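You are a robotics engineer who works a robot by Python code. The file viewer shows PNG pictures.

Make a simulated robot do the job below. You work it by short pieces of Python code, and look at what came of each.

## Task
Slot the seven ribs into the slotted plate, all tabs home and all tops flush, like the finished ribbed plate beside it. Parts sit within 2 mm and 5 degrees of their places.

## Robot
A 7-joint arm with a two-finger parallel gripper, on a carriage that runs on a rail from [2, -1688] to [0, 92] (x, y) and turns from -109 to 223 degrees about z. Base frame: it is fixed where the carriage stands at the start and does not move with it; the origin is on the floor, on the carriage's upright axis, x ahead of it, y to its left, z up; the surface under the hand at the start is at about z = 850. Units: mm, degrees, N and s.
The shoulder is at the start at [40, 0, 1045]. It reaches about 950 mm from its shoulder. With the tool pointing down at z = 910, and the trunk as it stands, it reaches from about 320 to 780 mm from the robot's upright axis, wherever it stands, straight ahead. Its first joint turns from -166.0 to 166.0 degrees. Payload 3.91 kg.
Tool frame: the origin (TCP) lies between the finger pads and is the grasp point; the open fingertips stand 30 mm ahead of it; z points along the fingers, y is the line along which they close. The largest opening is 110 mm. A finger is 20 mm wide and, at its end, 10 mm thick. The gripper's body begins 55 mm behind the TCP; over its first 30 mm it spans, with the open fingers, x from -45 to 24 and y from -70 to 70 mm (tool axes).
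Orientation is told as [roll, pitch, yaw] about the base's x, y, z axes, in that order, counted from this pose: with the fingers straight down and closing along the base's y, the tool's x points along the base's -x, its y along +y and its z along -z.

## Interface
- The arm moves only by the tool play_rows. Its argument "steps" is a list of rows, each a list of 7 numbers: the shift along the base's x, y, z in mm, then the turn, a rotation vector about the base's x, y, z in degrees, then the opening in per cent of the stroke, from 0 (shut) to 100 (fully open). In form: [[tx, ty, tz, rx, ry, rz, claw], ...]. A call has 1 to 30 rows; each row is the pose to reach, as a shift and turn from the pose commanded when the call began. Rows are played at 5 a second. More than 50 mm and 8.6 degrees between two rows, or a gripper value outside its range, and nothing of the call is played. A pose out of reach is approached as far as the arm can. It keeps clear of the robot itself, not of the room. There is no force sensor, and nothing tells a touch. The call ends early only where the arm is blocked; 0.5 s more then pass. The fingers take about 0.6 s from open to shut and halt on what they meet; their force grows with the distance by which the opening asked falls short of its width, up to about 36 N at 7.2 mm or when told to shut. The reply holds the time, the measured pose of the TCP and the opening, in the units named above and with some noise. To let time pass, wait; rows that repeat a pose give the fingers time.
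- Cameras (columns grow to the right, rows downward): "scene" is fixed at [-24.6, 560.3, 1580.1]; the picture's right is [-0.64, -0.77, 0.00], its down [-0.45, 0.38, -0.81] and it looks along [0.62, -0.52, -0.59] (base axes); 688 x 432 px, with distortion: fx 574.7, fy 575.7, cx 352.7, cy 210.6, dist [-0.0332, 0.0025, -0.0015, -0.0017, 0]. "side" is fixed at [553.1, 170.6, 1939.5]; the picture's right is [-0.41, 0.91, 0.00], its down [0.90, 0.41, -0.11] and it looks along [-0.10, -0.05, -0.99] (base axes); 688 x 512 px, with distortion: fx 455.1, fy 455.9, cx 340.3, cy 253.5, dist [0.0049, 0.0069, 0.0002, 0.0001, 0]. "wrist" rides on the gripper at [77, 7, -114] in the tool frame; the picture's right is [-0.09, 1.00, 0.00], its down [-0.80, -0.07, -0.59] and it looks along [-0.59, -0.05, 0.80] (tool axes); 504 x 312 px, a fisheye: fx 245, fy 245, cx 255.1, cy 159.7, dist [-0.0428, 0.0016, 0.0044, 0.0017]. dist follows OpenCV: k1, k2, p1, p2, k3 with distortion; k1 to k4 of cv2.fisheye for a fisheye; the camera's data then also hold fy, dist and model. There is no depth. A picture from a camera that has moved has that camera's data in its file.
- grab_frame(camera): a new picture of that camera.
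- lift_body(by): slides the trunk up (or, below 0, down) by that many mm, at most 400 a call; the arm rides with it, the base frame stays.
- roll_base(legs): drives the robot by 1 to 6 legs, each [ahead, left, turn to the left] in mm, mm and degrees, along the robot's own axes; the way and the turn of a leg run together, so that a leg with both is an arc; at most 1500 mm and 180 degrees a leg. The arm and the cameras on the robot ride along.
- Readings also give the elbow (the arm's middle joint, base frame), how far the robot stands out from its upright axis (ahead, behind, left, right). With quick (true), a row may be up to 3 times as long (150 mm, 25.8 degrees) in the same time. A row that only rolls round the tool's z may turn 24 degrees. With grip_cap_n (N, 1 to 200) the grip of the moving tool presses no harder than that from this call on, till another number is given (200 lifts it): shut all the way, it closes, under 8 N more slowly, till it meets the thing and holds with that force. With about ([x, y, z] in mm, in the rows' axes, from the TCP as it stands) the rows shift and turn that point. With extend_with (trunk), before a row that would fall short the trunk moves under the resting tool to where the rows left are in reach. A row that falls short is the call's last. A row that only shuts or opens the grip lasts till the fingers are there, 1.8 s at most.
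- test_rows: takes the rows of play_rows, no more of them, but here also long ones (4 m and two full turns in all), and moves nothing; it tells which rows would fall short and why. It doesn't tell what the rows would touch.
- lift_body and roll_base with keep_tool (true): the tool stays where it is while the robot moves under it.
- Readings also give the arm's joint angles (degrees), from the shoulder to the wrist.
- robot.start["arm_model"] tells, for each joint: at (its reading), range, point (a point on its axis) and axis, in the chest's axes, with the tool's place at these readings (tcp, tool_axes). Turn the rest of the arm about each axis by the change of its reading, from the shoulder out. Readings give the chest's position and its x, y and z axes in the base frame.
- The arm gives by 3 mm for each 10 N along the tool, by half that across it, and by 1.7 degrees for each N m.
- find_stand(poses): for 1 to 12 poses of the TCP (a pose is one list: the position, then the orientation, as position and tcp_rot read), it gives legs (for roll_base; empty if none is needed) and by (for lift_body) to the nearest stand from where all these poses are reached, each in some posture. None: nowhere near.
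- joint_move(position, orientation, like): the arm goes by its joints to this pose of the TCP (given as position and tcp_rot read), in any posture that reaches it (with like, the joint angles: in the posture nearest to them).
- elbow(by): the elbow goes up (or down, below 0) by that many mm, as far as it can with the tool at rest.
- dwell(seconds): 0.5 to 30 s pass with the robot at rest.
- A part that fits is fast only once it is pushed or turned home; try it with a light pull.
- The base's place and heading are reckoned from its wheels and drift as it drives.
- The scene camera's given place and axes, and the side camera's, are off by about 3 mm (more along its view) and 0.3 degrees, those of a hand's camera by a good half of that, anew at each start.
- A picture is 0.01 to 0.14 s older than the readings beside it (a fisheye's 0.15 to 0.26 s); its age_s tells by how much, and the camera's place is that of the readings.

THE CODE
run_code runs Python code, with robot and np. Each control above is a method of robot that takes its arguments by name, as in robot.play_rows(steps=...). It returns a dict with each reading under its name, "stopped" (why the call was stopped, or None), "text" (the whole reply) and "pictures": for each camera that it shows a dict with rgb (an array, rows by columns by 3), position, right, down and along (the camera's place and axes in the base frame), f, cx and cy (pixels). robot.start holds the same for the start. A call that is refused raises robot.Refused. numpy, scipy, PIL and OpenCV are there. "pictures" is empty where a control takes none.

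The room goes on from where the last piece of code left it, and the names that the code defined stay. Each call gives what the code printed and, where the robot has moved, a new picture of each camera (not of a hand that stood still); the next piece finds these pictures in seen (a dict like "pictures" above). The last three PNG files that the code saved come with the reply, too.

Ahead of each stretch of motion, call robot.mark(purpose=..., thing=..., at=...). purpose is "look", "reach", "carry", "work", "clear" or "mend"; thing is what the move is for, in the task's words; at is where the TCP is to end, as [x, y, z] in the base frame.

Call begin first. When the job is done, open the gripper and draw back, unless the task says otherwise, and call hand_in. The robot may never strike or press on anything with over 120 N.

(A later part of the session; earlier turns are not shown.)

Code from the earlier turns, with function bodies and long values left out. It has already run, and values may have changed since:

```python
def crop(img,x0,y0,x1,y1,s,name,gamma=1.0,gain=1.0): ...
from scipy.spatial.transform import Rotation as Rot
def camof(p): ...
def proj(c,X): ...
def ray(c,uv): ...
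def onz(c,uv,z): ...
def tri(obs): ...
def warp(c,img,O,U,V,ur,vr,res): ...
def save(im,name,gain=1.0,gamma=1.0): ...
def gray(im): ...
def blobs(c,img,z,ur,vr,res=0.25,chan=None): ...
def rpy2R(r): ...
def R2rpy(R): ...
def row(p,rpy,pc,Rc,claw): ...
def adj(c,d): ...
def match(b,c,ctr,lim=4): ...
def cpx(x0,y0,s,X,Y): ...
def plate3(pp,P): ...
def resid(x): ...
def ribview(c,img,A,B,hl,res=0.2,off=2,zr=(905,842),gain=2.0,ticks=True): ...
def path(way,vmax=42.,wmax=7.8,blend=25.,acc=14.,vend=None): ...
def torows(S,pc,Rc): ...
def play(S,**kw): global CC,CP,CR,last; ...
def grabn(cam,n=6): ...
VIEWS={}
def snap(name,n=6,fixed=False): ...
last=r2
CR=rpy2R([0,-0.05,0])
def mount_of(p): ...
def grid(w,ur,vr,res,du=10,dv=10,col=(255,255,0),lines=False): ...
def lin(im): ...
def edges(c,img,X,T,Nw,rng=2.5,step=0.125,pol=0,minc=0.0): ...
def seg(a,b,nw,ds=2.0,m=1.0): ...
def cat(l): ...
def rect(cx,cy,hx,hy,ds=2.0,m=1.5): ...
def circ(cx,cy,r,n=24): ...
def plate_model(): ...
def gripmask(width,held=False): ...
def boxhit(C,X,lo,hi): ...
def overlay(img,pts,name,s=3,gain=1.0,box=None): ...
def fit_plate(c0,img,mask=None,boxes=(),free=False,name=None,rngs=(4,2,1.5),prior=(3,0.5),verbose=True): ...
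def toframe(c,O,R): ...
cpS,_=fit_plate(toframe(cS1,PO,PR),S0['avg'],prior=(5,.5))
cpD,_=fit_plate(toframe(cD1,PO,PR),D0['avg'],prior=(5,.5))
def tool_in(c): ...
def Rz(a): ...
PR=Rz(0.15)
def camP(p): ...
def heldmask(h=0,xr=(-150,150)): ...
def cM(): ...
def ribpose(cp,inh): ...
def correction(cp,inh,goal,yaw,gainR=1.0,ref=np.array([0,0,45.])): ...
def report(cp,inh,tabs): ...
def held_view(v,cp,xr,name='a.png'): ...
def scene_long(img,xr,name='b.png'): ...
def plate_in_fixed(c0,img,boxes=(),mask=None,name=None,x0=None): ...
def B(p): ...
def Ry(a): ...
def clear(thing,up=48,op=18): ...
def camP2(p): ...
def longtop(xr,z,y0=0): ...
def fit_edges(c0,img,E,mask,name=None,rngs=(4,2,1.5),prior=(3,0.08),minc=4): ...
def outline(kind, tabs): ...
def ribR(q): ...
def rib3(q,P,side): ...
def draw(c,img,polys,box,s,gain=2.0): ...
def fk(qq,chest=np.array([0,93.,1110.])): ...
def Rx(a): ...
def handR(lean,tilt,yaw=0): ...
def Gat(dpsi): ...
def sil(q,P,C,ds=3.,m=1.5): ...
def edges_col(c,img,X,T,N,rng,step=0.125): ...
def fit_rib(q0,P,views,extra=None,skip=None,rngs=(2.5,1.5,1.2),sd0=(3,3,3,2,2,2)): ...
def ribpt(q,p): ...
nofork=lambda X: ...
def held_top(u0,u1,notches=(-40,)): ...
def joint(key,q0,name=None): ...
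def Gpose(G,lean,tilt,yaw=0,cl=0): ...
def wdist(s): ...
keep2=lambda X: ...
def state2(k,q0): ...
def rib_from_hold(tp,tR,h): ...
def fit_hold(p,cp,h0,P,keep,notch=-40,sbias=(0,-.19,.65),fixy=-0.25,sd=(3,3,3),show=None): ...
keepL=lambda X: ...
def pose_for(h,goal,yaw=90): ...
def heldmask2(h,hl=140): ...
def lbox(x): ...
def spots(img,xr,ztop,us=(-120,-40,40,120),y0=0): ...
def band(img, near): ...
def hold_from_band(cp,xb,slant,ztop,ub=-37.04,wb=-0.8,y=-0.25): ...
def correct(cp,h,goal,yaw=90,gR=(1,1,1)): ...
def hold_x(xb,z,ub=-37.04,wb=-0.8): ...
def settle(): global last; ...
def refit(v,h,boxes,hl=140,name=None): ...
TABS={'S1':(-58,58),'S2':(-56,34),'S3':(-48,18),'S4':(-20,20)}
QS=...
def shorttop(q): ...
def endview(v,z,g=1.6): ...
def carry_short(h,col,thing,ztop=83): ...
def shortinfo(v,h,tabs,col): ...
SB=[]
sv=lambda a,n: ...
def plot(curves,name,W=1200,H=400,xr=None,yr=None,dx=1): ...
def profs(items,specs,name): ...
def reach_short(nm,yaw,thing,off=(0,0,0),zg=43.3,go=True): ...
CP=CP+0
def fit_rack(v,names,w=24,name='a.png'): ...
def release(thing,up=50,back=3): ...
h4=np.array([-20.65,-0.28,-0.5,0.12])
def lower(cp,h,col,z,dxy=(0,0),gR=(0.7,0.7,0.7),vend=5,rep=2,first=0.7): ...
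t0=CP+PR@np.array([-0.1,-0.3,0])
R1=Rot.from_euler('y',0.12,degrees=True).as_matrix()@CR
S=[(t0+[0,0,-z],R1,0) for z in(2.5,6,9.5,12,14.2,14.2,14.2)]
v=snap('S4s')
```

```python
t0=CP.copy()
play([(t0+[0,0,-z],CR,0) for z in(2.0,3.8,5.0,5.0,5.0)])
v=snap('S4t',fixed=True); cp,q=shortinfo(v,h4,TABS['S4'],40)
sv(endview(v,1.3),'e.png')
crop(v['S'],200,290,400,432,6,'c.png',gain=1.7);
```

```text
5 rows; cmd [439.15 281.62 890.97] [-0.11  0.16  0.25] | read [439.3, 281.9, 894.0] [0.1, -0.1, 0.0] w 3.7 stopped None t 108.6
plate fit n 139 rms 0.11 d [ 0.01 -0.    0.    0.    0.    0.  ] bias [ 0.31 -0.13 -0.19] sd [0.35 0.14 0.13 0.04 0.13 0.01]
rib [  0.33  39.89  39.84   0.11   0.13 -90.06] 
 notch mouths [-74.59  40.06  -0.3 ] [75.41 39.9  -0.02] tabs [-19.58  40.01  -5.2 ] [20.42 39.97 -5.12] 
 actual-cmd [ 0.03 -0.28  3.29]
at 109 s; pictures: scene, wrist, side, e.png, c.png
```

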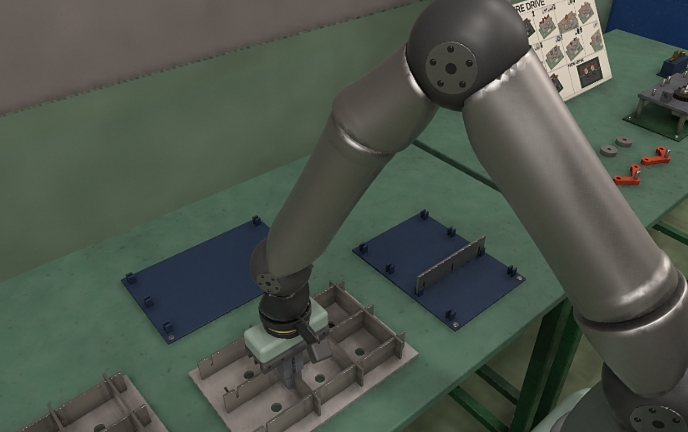

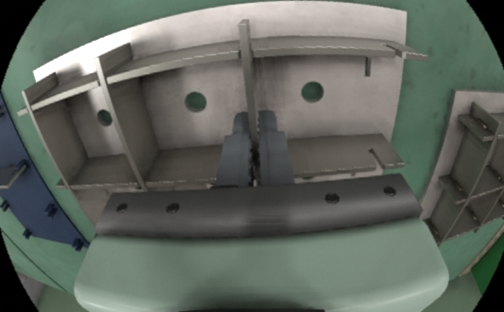

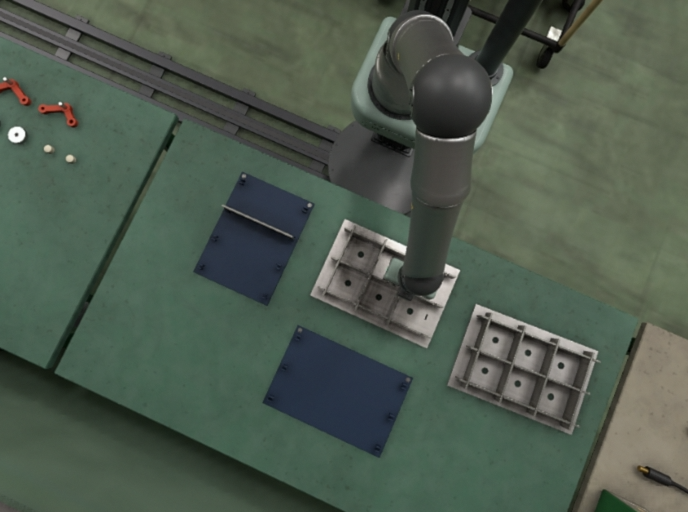

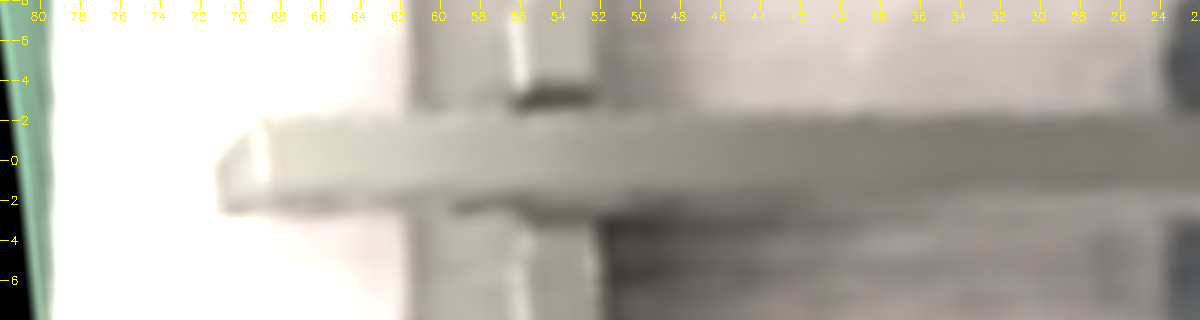

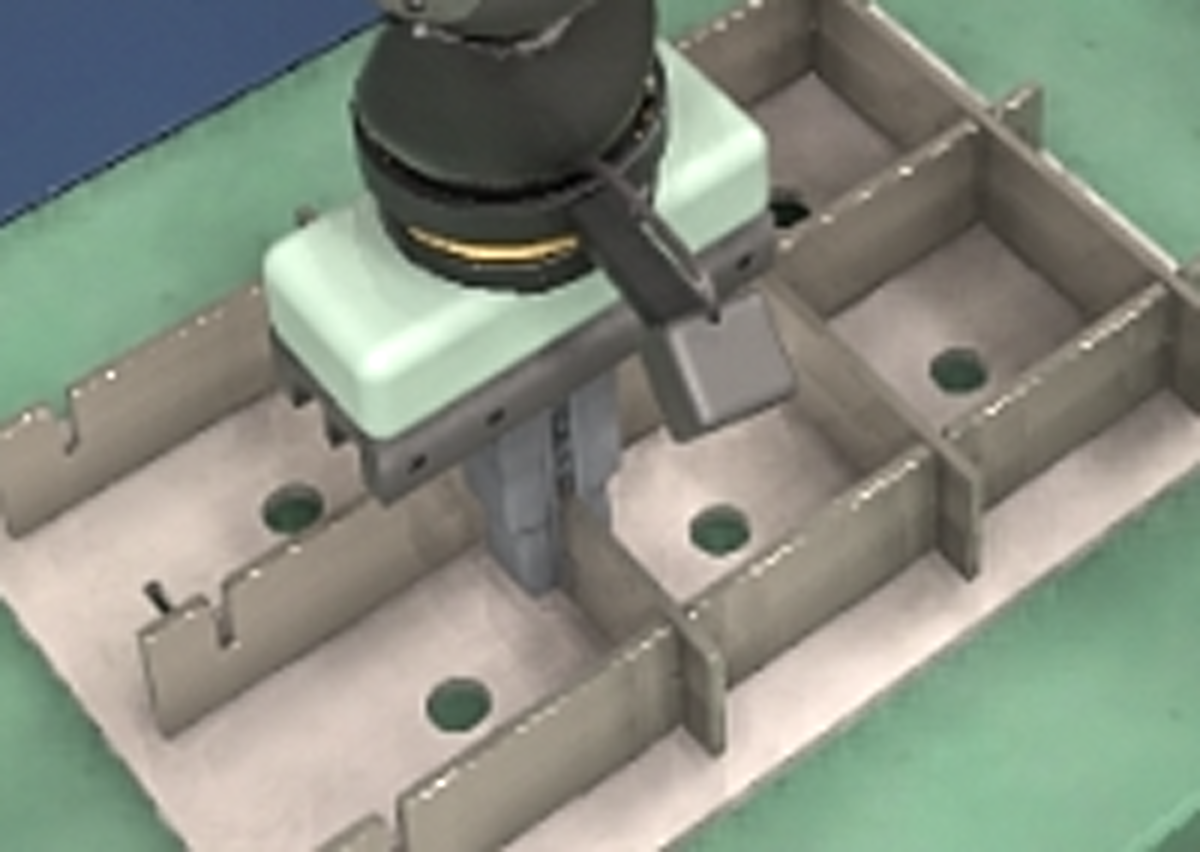

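```python
SB.append(([-92,36,-1],[92,44,42]))
c=fit_rack(VIEWS['S4g'],['S2','S4'],w=4,name=None)
a=grid(warp(c,VIEWS['S4g']['avg'],[-3,-330,0],[0,1,0],[0,0,1],(-100,100),(50,-10),0.17)*2.5,(-100,100),(50,-10),0.17,10,5)
b=grid(warp(cpS,v['S'],[-7,-330,0],[0,1,0],[0,0,1],(-100,100),(50,-10),0.17)*2.5,(-100,100),(50,-10),0.17,10,5)
d=grid(warp(cpD,VIEWS['S1t']['D'],[0,0,0],[1,0,0],[0,1,0],(-100,100),(150,90),0.17),(-100,100),(150,90),0.17,10,10)
sv(np.vstack([a,b,d]),'a.png')
R=rpy2R([0,0,90]); pg=B(np.array([-5,-330,43.])+R[:,0]*20.5)
t0=CP+[0,0,53]
S=path([(t0,CR,22),(pg+[0,0,56],PR@R,22),(pg,PR@R,22)],blend=16,acc=11,vend=8,vmax=42,wmax=8.2)
print(robot.test_rows(steps=torows([(t0,CR,22)]+S,CP,CR))['text'], last['joint angles'], [j['range'] for j in robot.start['arm_model']['joints']] if 'joints' in robot.start['arm_model'] else robot.start['arm_model'])
```

```text
fit n 94 rms 0.16 [ 0.17  0.63  0.22  0.02 -0.02  0.02  0.1 ] sd [0.16 0.15 0.23 0.07 0.08 0.03 0.04]
tcp [ 117.6  -308.03   42.18] [ -0.    -0.19 -99.71] act-cmd [ 1.56  0.6  -0.82]
every row is in reach [-21.2, 34.3, 4.8, 118.9, -5.8, 26.8, 30.2] {'at': [38.29, 5.26, 3.28, 103.53, -0.32, 71.22, -34.91], 'range': [[-164.0, 164.0], [-84.0, 118.0], [-147.0, 147.0], [2.0, 147.0], [-164.0, 164.0], [-115.0, 115.0], [-172.0, 172.0]], 'point': [[40.0, 0.0, -160.0], [40.0, 0.0, 0.0], [48.2, -6.5, 113.5], [98.2, -43.2, 374.9], [197.4, -112.7, 373.6], [387.5, -245.4, 294.8], [387.5, -245.4, 224.8]], 'axis': [[0.0, 0.0, -1.0], [0.6197, 0.7849, 0.0], [0.0719, -0.0568, 0.9958], [0.574, 0.8189, 0.0052], [0.7762, -0.542, -0.322], [0.5725, 0.8199, 0.0], [0.0, 0.0, -1.0]], 'slides': [False, False, False, False, False, False, False], 'tcp': [387.5, -245.4, 89.8], 'tool_axes': [[-1.0, 0.0002, 0.0], [0.0002, 1.0, 0.0], [0.0,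 0.0, -1.0]]}
at 109 s; pictures: scene, wrist, side, a.png
```

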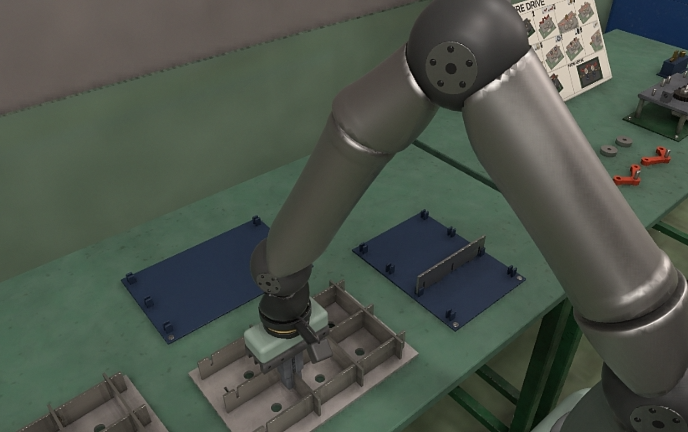

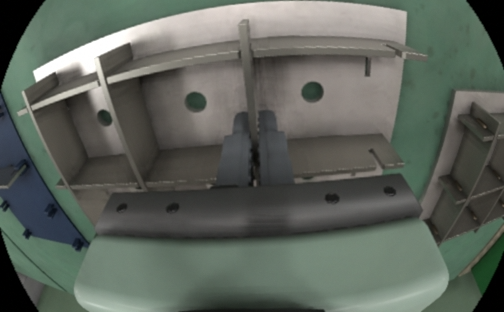

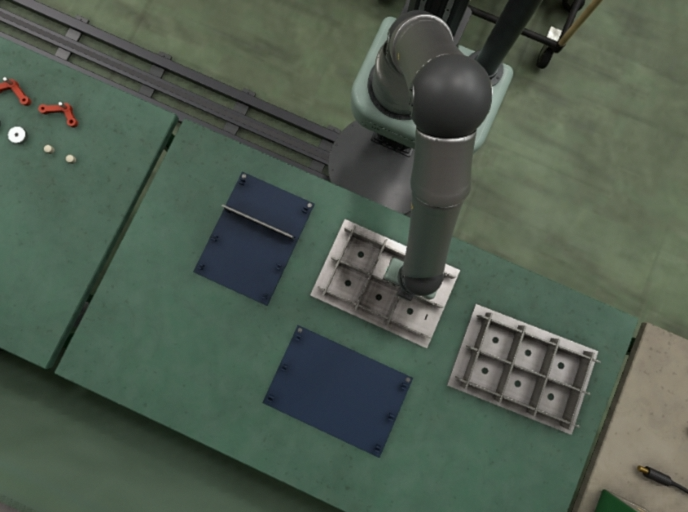

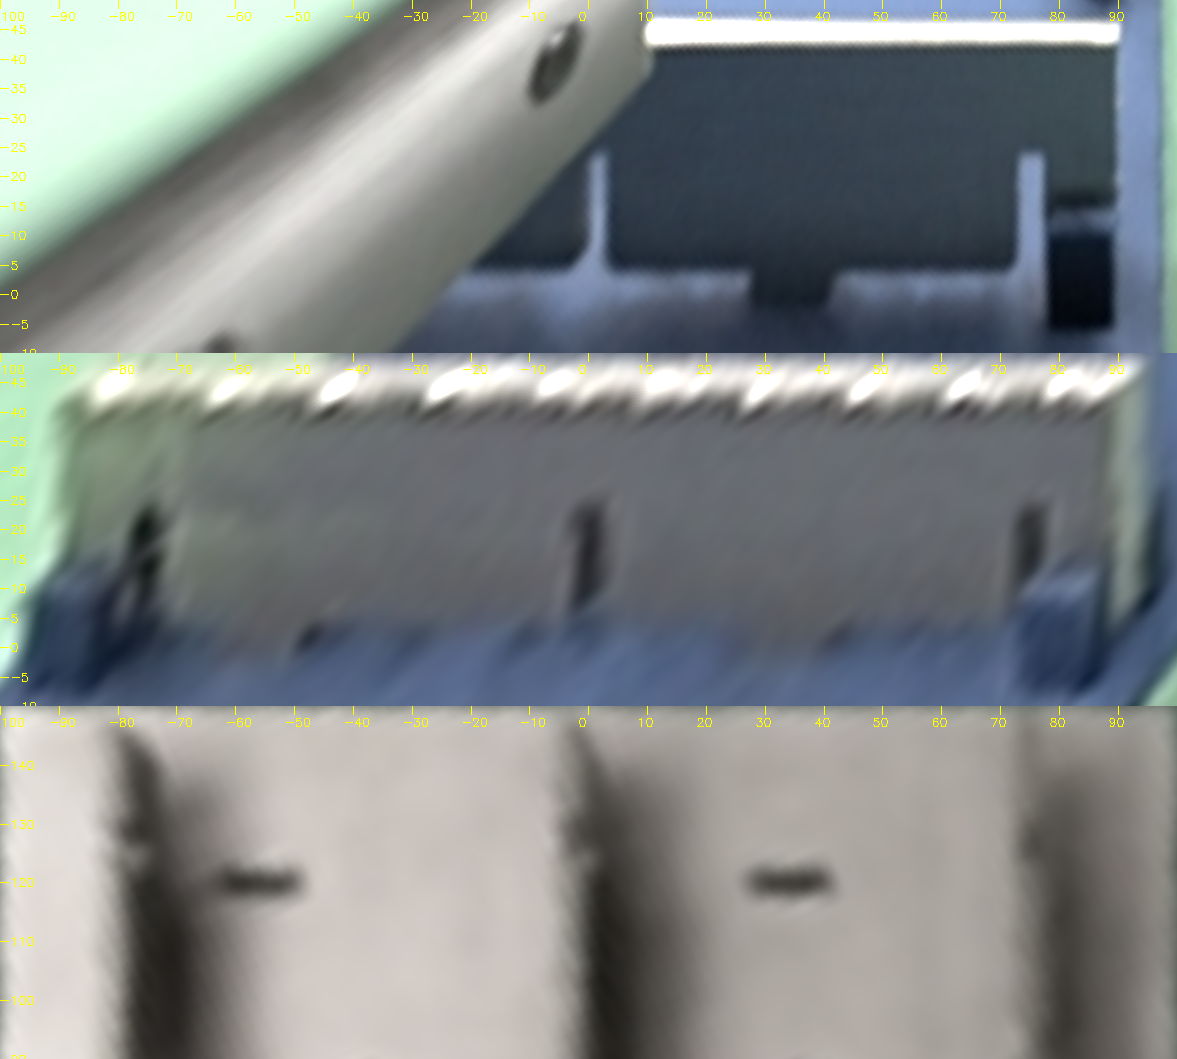

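```python
release('third short rib',back=3.1)
reach_short('S2',90,'last short rib',off=(0.4,0.2,0.0))
v=snap('S2h',fixed=True)
c=fit_rack(v,['S2'])
tp,tR=tool_in(c); print('hold',tR.T@(QS['S2'][:3]-tp), 'slant', np.degrees(tR[2,0]))
sv(endview(v,0.,g=2),'e.png')
```

```text
5 rows; cmd [439.15 281.62 944.07] [-0.11  0.16  0.25] | read [437.9, 283.0, 943.9] [-0.3, 0.1, 0.0] w 23.8 stopped None t 110.2
[[ -20.32   39.7    95.78    0.43]
 [ -19.83   26.98   99.29    3.35]
 [ -18.88    2.05   99.3     9.08]
 [ -17.57  -32.13   99.3    16.94]
 [ -16.23  -67.4    99.3    25.05]
 [ -14.88 -102.67   99.3    33.15]
 [ -13.53 -137.94   99.3    41.26]
 [ -12.18 -173.21   99.3    49.36]
 [ -10.83 -208.49   99.3    57.47]
 [  -9.49 -243.76   99.3    65.57]
 [  -8.14 -279.03   99.3    73.68]
 [  -6.79 -314.3    99.3    81.78]
 [  -5.68 -343.38   97.95   88.47]
 [  -5.4  -350.7    78.89   90.15]
 [  -5.4  -350.7    59.12   90.15]
 [  -5.4  -350.7    47.25   90.15]
 [  -5.4  -350.7    43.3    90.15]
 [  -5.4  -350.7    43.3    90.15]
 [  -5.4  -350.7    43.3    90.15]]
every row is in reach
19 rows; cmd [ 455.12 -109.51  898.3 ] [ 0.    0.   90.15] | read [456.8, -110.5, 897.9] [-0.3, 0.0, 90.1] w 23.8 stopped None t 114.0
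[44.1, 37.7, 22.1, 114.8, -25.6, 31.9, -94.5]
fit n 65 rms 0.32 [ 1.74 -0.02 -0.13 -0.01 -0.    0.15  0.31] sd [0.22 0.33 2.89 0.08 0.08 0.06 0.11]
tcp [  -3.95 -352.09   41.25] [-0.16 -0.05 90.06] act-cmd [ 1.45 -1.39 -2.05]
hold [-22.09   1.02  -1.74] slant -0.04534954479729504
at 114 s; pictures: scene, wrist, side, a.png, e.png
```

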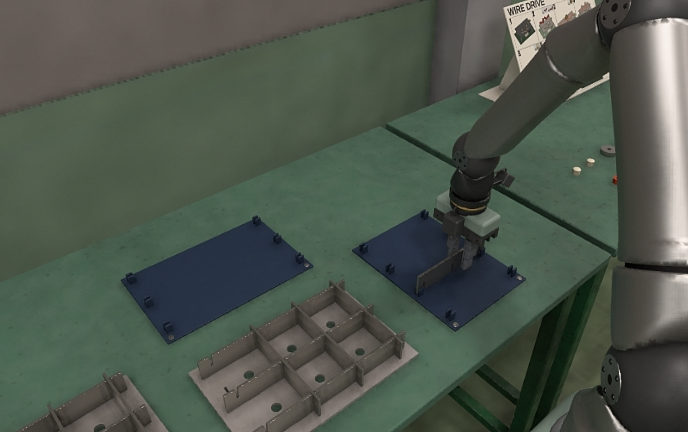

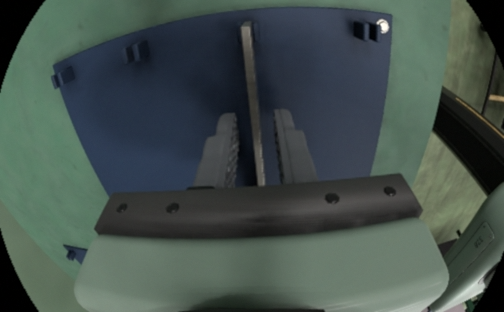

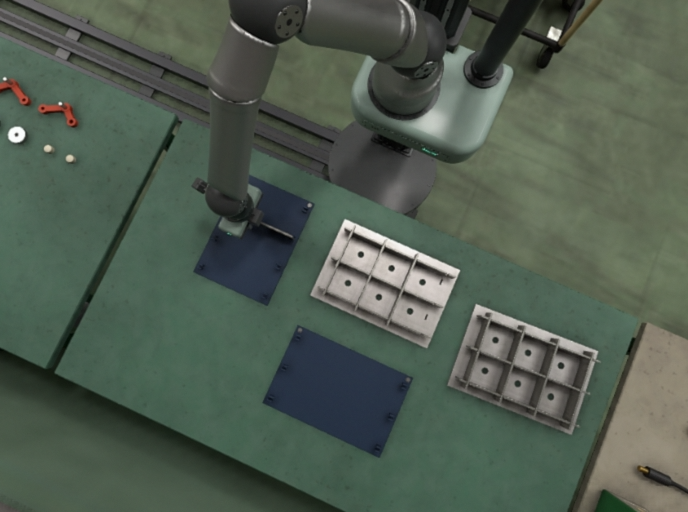

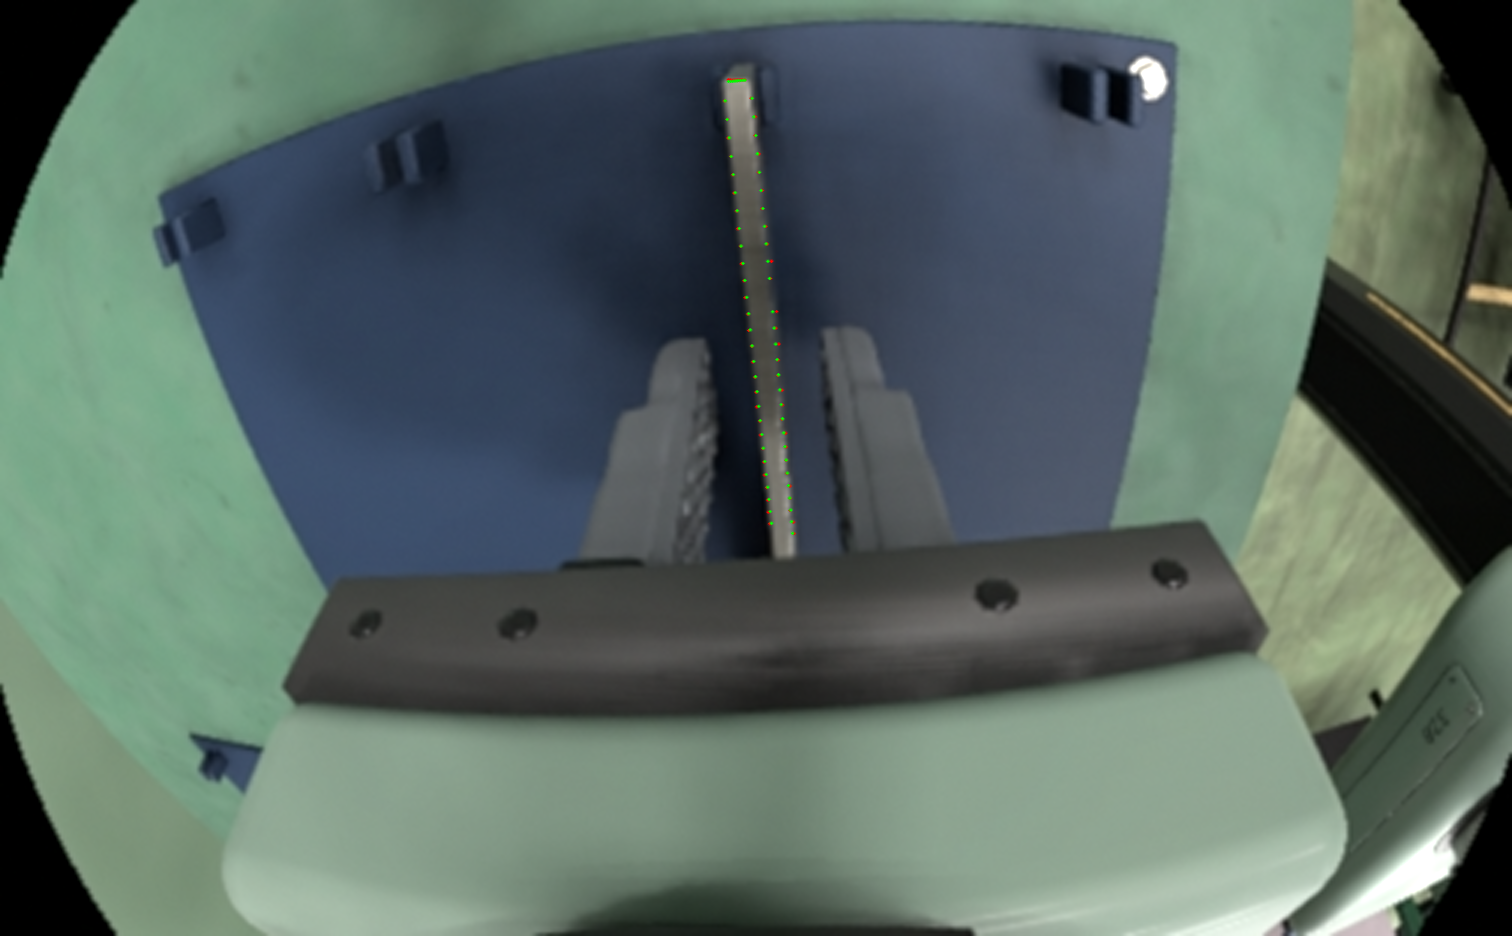

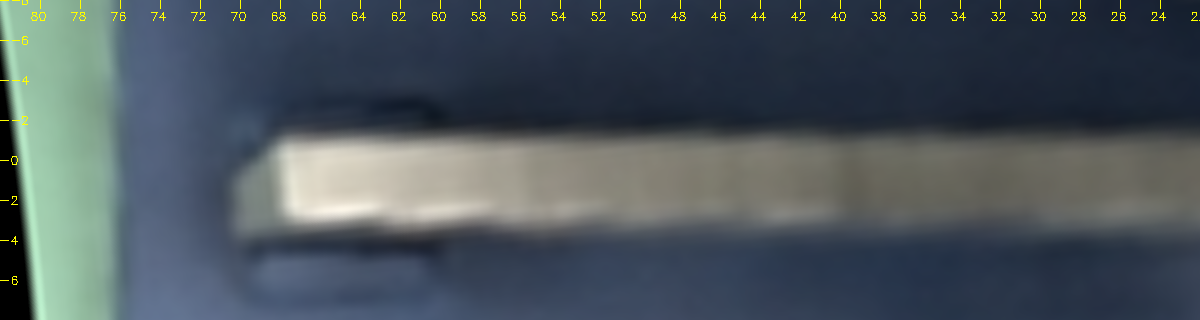

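```python
t0=CP+CR[:,1]*1.15
play([(t0,CR,17),(t0,CR,0),(t0,CR,0)])
v=snap('S2g',fixed=True)
sv(np.vstack([endview(v,1.3,g=2),endview(VIEWS['S4g'],1.3,g=2),endview(VIEWS['S3g'],1.3,g=2)]),'e.png')
c4=fit_rack(VIEWS['S4g'],['S2','S4'],w=4,name=None); c1=fit_rack(VIEWS['S1h'],['S1','S2','S4'],name=None)
sv(np.hstack([grid(warp(cc,VIEWS[n]['avg'],[0,0,-2],[1,0,0],[0,1,0],(-110,170),(-220,-440),0.5)*1.6,(-110,170),(-220,-440),0.5,20,20) for cc,n in((c4,'S4g'),(c1,'S1h'),(camP2(v),'S2g'))]),'a.png')
```

```text
3 rows; cmd [ 453.97 -109.52  898.3 ] [ 0.    0.   90.15] | read [455.1, -108.9, 897.5] [-0.4, 0.0, 90.0] w 3.7 stopped None t 114.7
fit n 94 rms 0.16 [ 0.17  0.63  0.22  0.02 -0.02  0.02  0.1 ] sd [0.16 0.15 0.23 0.07 0.08 0.03 0.04]
tcp [ 117.6  -308.03   42.18] [ -0.    -0.19 -99.71] act-cmd [ 1.56  0.6  -0.82]
fit n 175 rms 0.24 [ 1.16 -0.4   0.24 -0.09 -0.05  0.12  0.07] sd [0.11 0.16 0.1  0.07 0.05 0.04 0.03]
tcp [ -80.71 -310.64   43.04] [ -0.05  -0.22 -89.98] act-cmd [-0.11 -0.44  0.24]
at 115 s; pictures: scene, wrist, side, e.png, a.png
```

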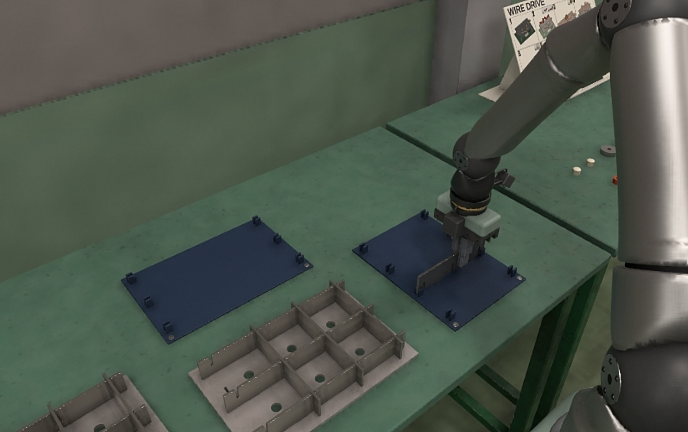

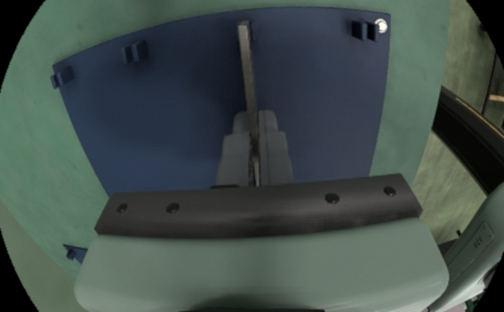

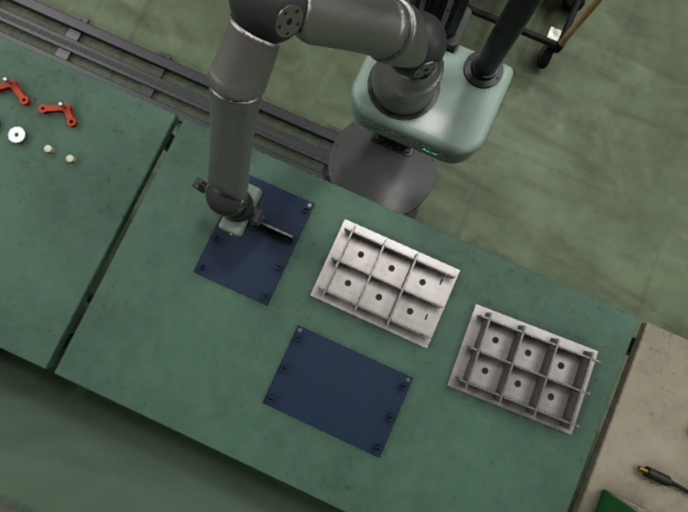

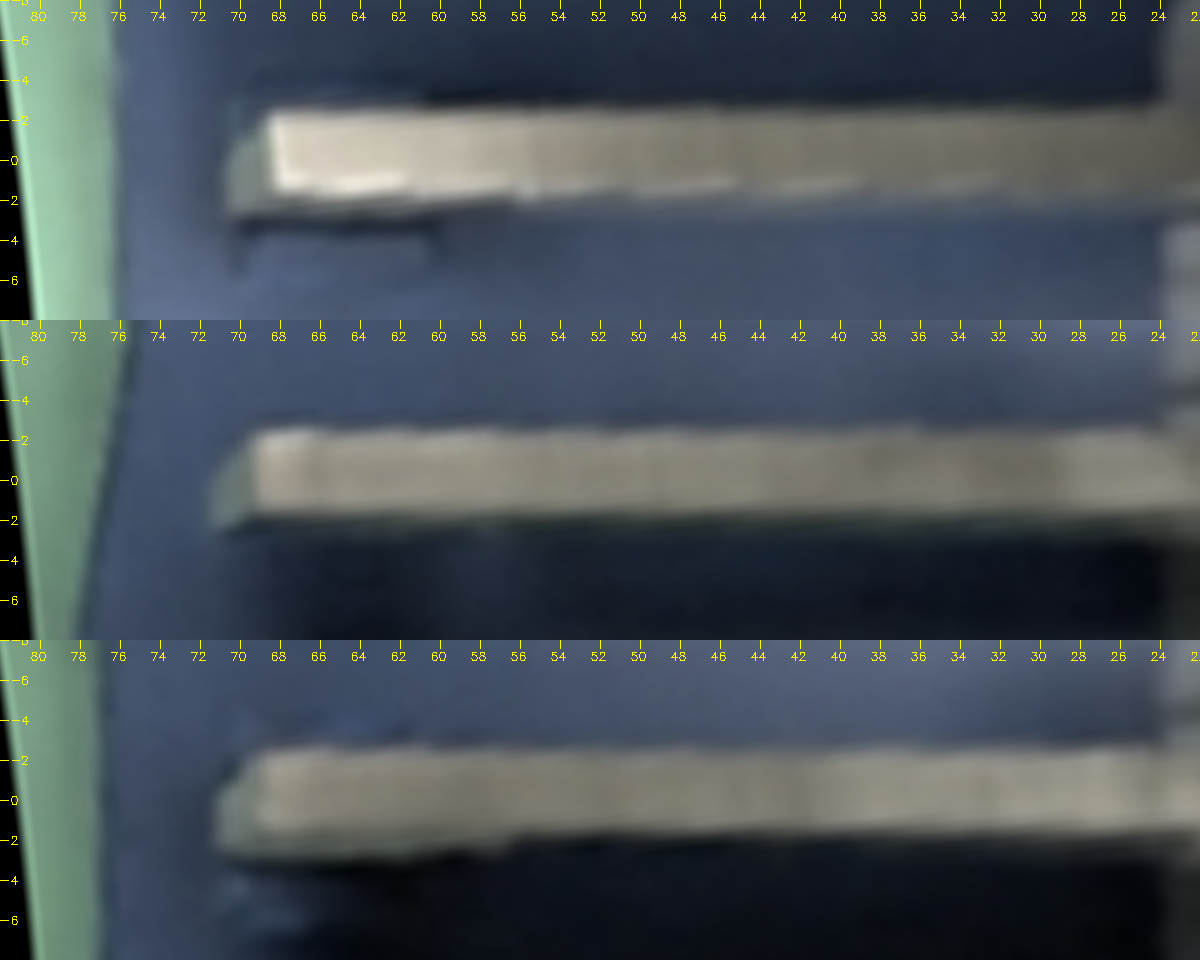

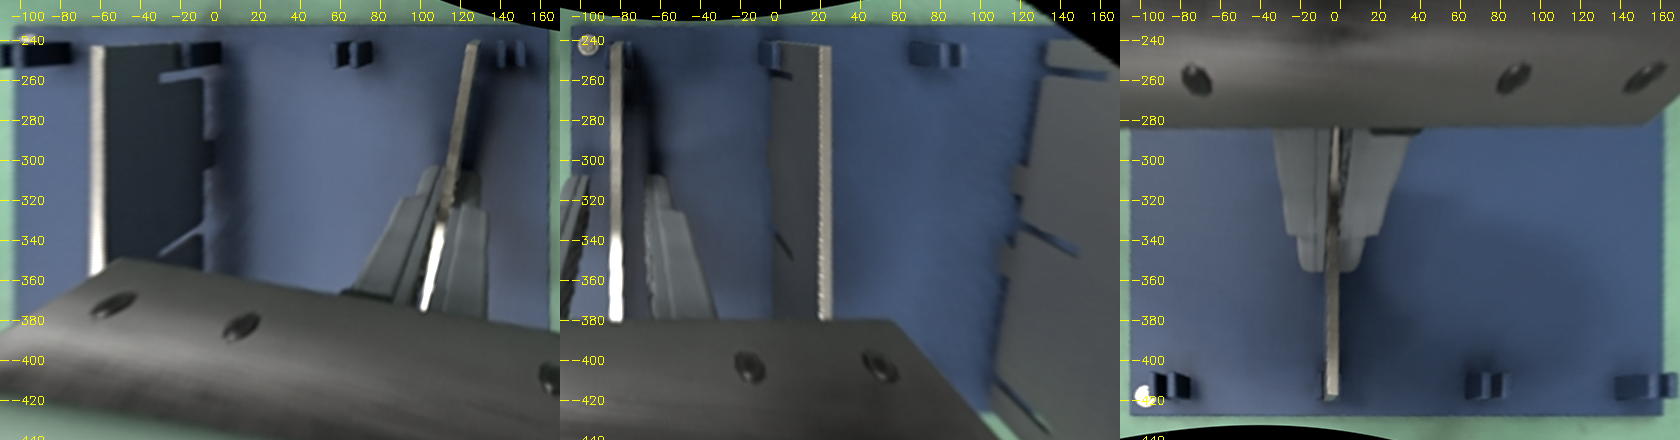

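```python
h5=np.array([-21.55,-0.28,-0.3,0.0])
carry_short(h5,120,'last short rib',ztop=83)
v=snap('S2p',fixed=True); cp,q=shortinfo(v,h5,TABS['S2'],120)
sv(np.vstack([endview(v,1.3),endview(VIEWS['S3p'],1.3)]),'e.png')
sv(np.vstack([grid(warp(cp,v['avg'],[0,yy+2,0],[1,0,0],[0,0,1],(-100,60),(50,-6),0.13)*1.7,(-100,60),(50,-6),0.13,10,5) for yy in(40,-40)]),'a.png')
```

```text
[[  -6.27 -419.15    5.77   -6.27 -239.15    5.77]
 [  -6.27 -419.15   23.17   -6.27 -239.15   23.17]
 [  -6.53 -418.15   49.81   -5.93 -238.15   49.81]
 [ -13.05 -392.83   62.57    2.59 -213.51   62.57]
 [ -23.11 -352.44   62.52   15.7  -176.67   62.52]
 [ -86.87   49.56   62.07   89.84   83.82   62.07]
 [ -88.78   85.48   62.04   90.43  102.33   62.04]
 [ -89.7   109.88   59.08   90.23  114.82   59.08]
 [ -90.    119.84   50.9    90.    119.92   50.9 ]
 [ -90.    120.     41.26   90.    120.     41.26]
 [ -90.    120.     38.     90.    120.     38.  ]]
every row is in reach
21 rows; cmd [437.74 361.42 937.7 ] [0.   0.   0.15] | read [437.5, 361.2, 938.7] [0.2, -0.1, 0.2] w 3.7 stopped None t 119.0
[-27.6, 32.4, 7.8, 111.4, -6.7, 36.3, 39.4]
plate fit n 151 rms 0.13 d [ 0. -0.  0.  0.  0.  0.] bias [ 0.08  0.   -0.06] sd [0.34 0.3  0.32 0.08 0.1  0.02]
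rib [ -0.04 119.92  84.08   0.36   0.28 -89.87] 
 notch mouths [-74.79 119.95  43.61] [ 75.21 120.28  44.55] tabs [-55.76 120.01  38.73] [ 34.24 120.22  39.3 ] 
 actual-cmd [-0.04 -0.13  0.95]
at 119 s; pictures: scene, wrist, side, e.png, a.png
```

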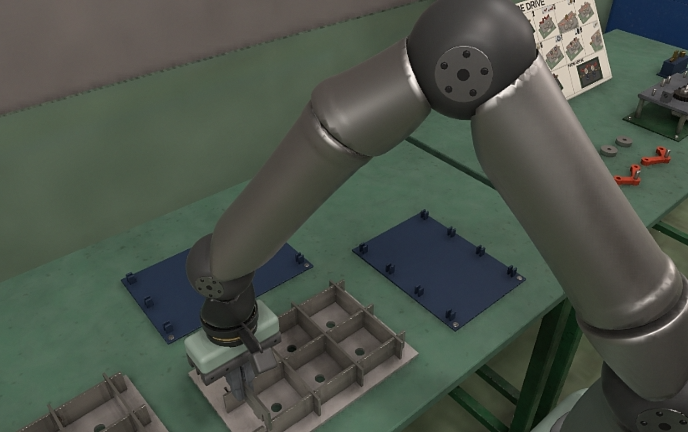

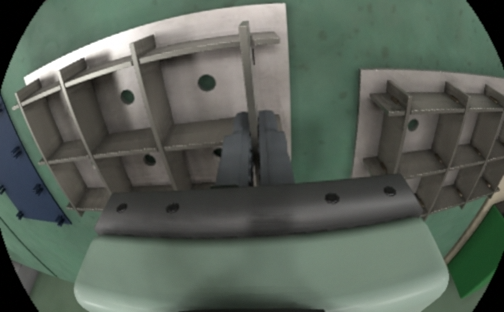

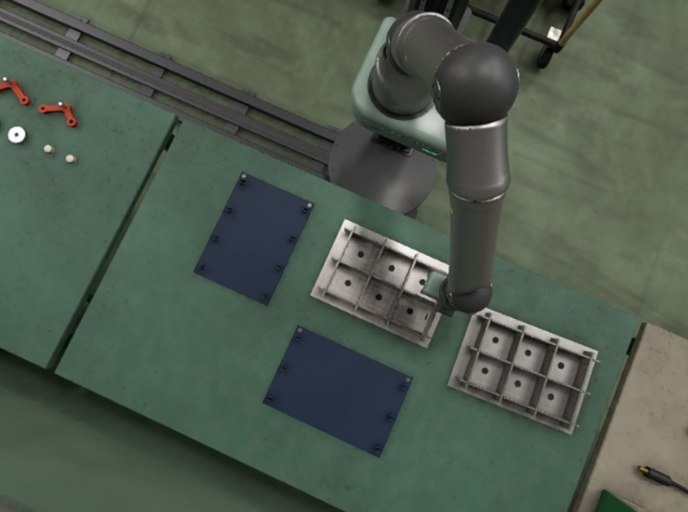

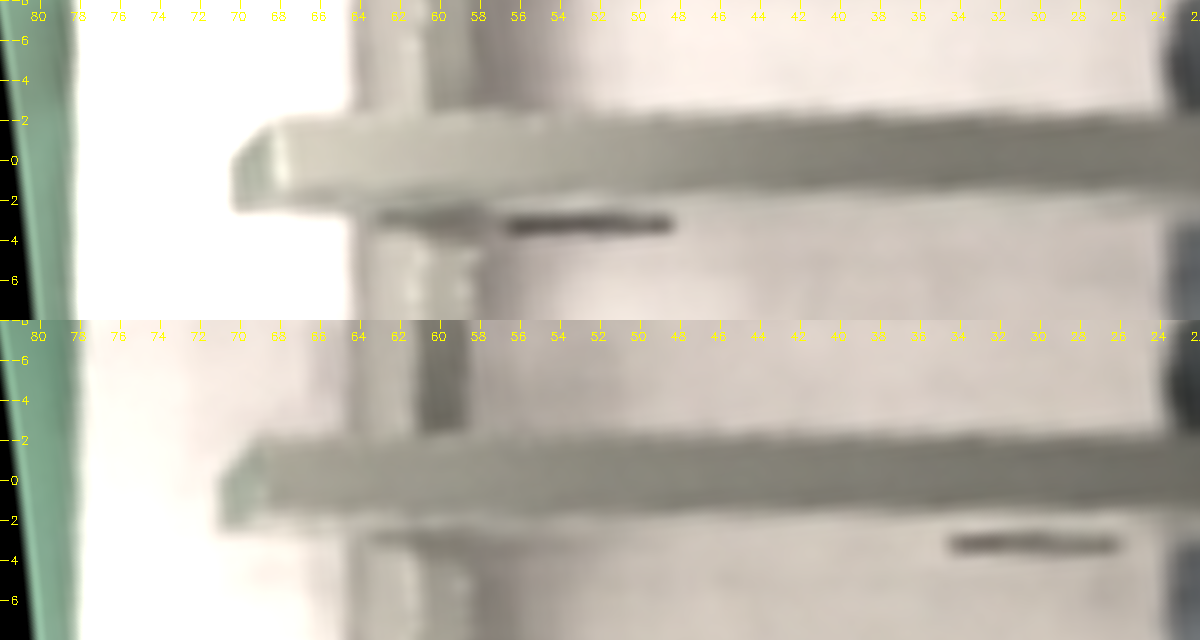

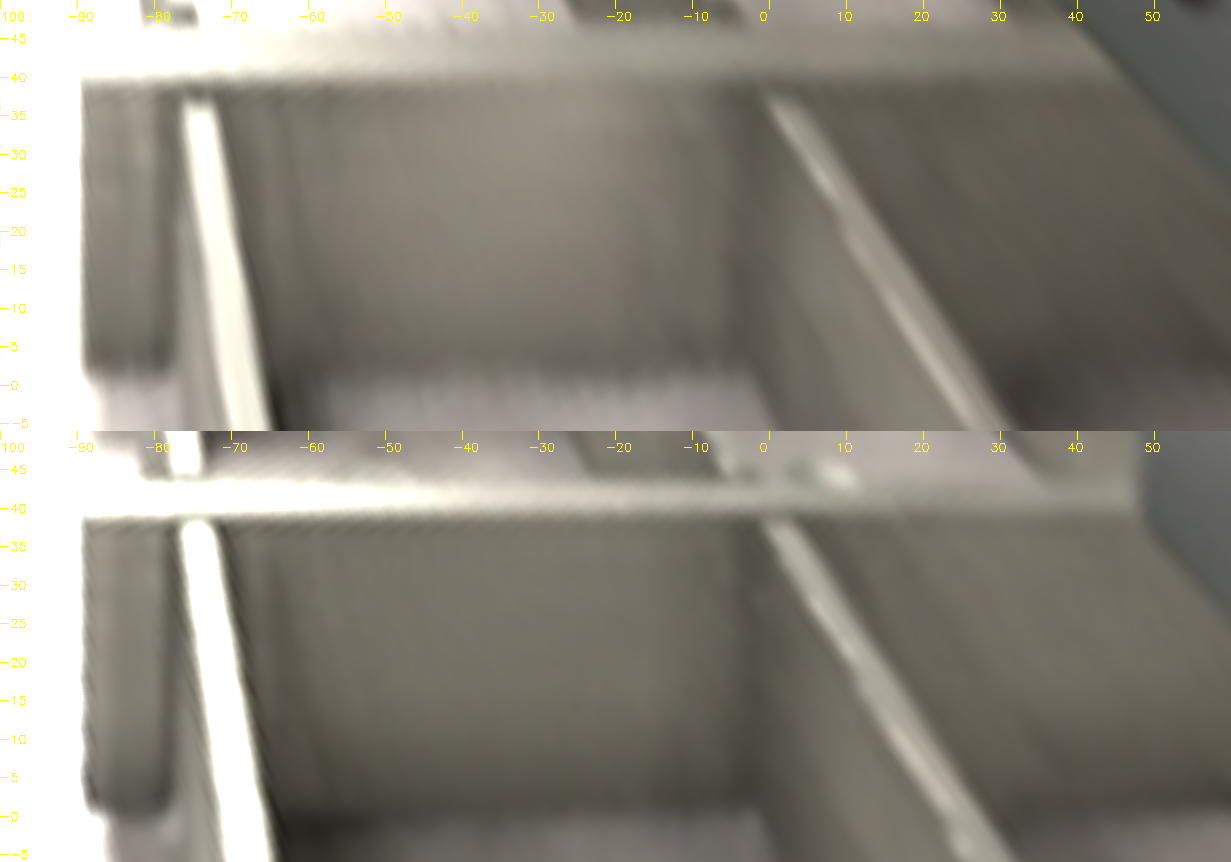

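```python
h5[0]=-21.6
robot.mark(purpose='work',thing='last short rib',at=[float(a) for a in pose_for(h5,[0,120,40],yaw=0)[0]])
lower(cp,h5,120,62.6,dxy=(0.45,0),gR=(0.6,0.6,0.6),first=2)
v=snap('S2q'); cp,q=shortinfo(v,h5,TABS['S2'],120)
sv(np.vstack([endview(v,1.3),endview(VIEWS['S1q'],1.3),endview(VIEWS['S4q'],1.3)]),'e.png')
```

```text
shift [  0.33   0.02 -21.4 ]
7 rows; cmd [438.06 361.44 916.3 ] [-0.17  0.21  0.07] | read [439.6, 363.1, 917.3] [0.0, 0.3, 0.2] w 3.7 stopped None t 120.5
plate fit n 133 rms 0.16 d [-0.05 -0.   -0.02  0.   -0.02 -0.  ] bias [ 0.19  0.   -0.03] sd [0.37 0.36 0.32 0.12 0.12 0.02]
rib [  1.38 120.4   62.85   0.34  -0.13 -89.95] 
 notch mouths [-73.38 120.25  22.4 ] [ 76.61 120.37  23.29] tabs [-54.35 120.25  17.51] [ 35.64 120.33  18.05] 
 actual-cmd [1.   0.36 1.12]
at 121 s; pictures: scene, wrist, side, e.png
```

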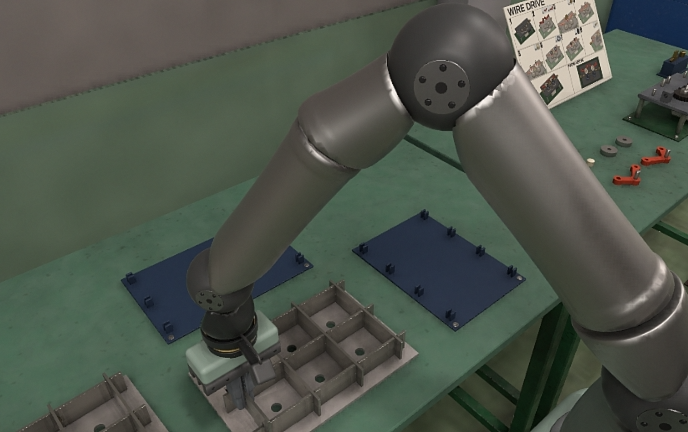

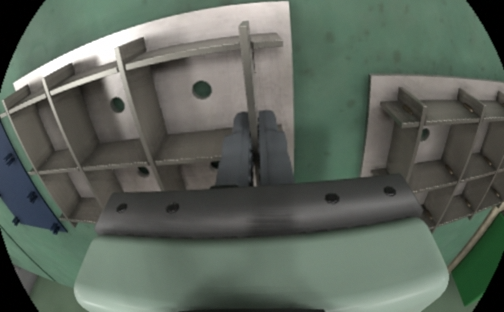

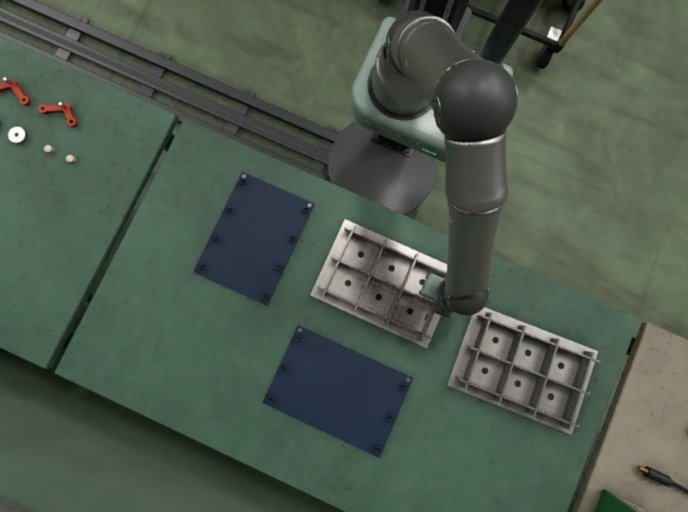

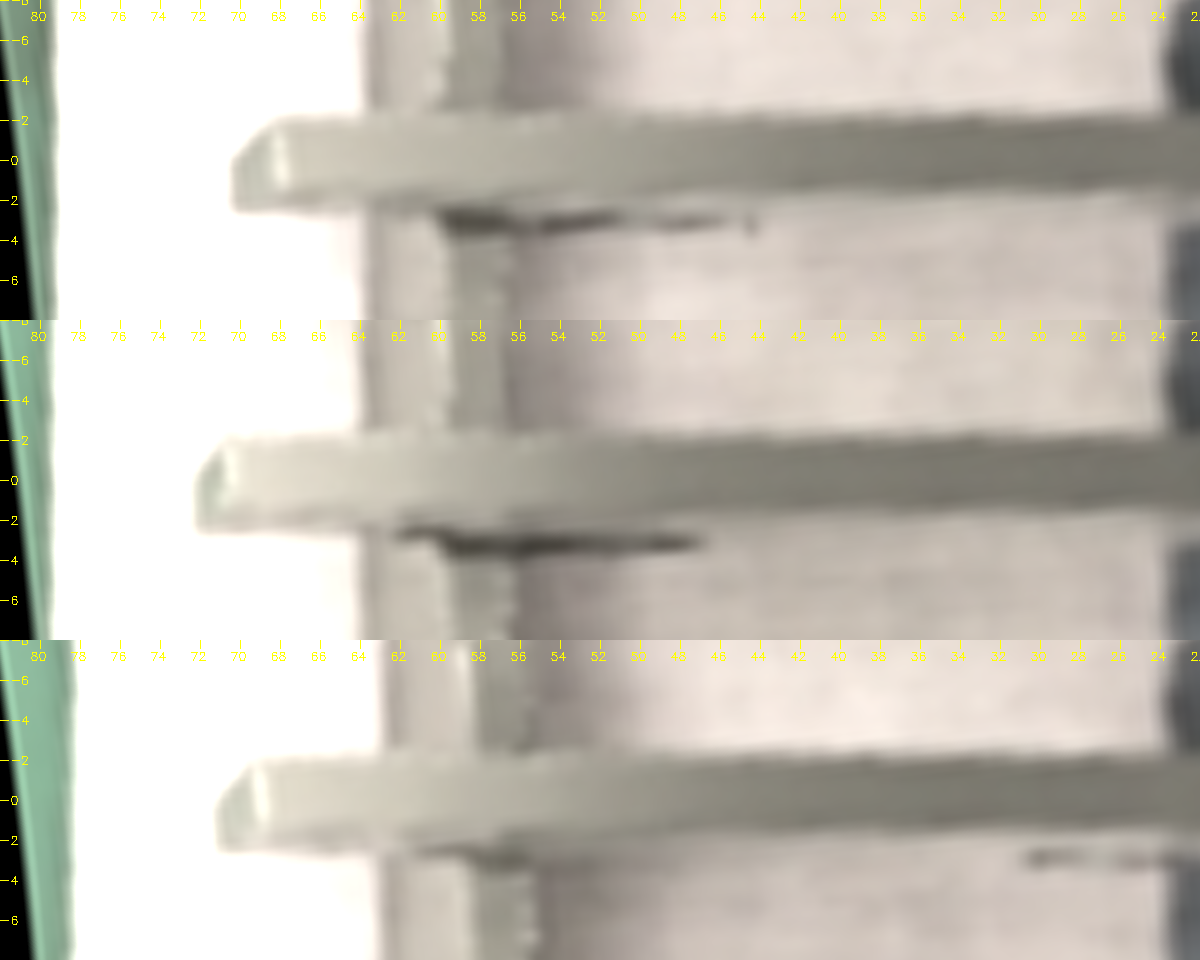

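```python
t0=CP+PR@np.array([-1.55,-0.25,0])
play([(t0+[0,0,-z],CR,0) for z in(0.3,1.5,3.4,5.6,5.6,5.6)])
v=snap('S2r'); cp,q=shortinfo(v,h5,TABS['S2'],120)
sv(np.vstack([endview(v,1.3),endview(VIEWS['S1r'],1.3),endview(VIEWS['S4r'],1.3)]),'e.png')
```

```text
6 rows; cmd [436.51 361.19 910.7 ] [-0.17  0.21  0.07] | read [439.1, 363.1, 910.0] [-0.2, 0.1, 0.3] w 3.7 stopped None t 121.8
plate fit n 125 rms 0.20 d [-0.22 -0.05 -0.07  0.02 -0.07 -0.  ] bias [ 0.4   0.   -0.79] sd [0.47 0.38 0.38 0.13 0.15 0.02]
rib [ -4.51 120.2   60.44   4.18   0.09 -89.98] 
 notch mouths [-76.39 120.25  15.08] [ 73.21 120.29  26.02] tabs [-57.08 120.26  11.48] [ 32.68 120.28  18.04] 
 actual-cmd [-3.26  0.42  2.87]
at 122 s; pictures: scene, wrist, side, e.png
```

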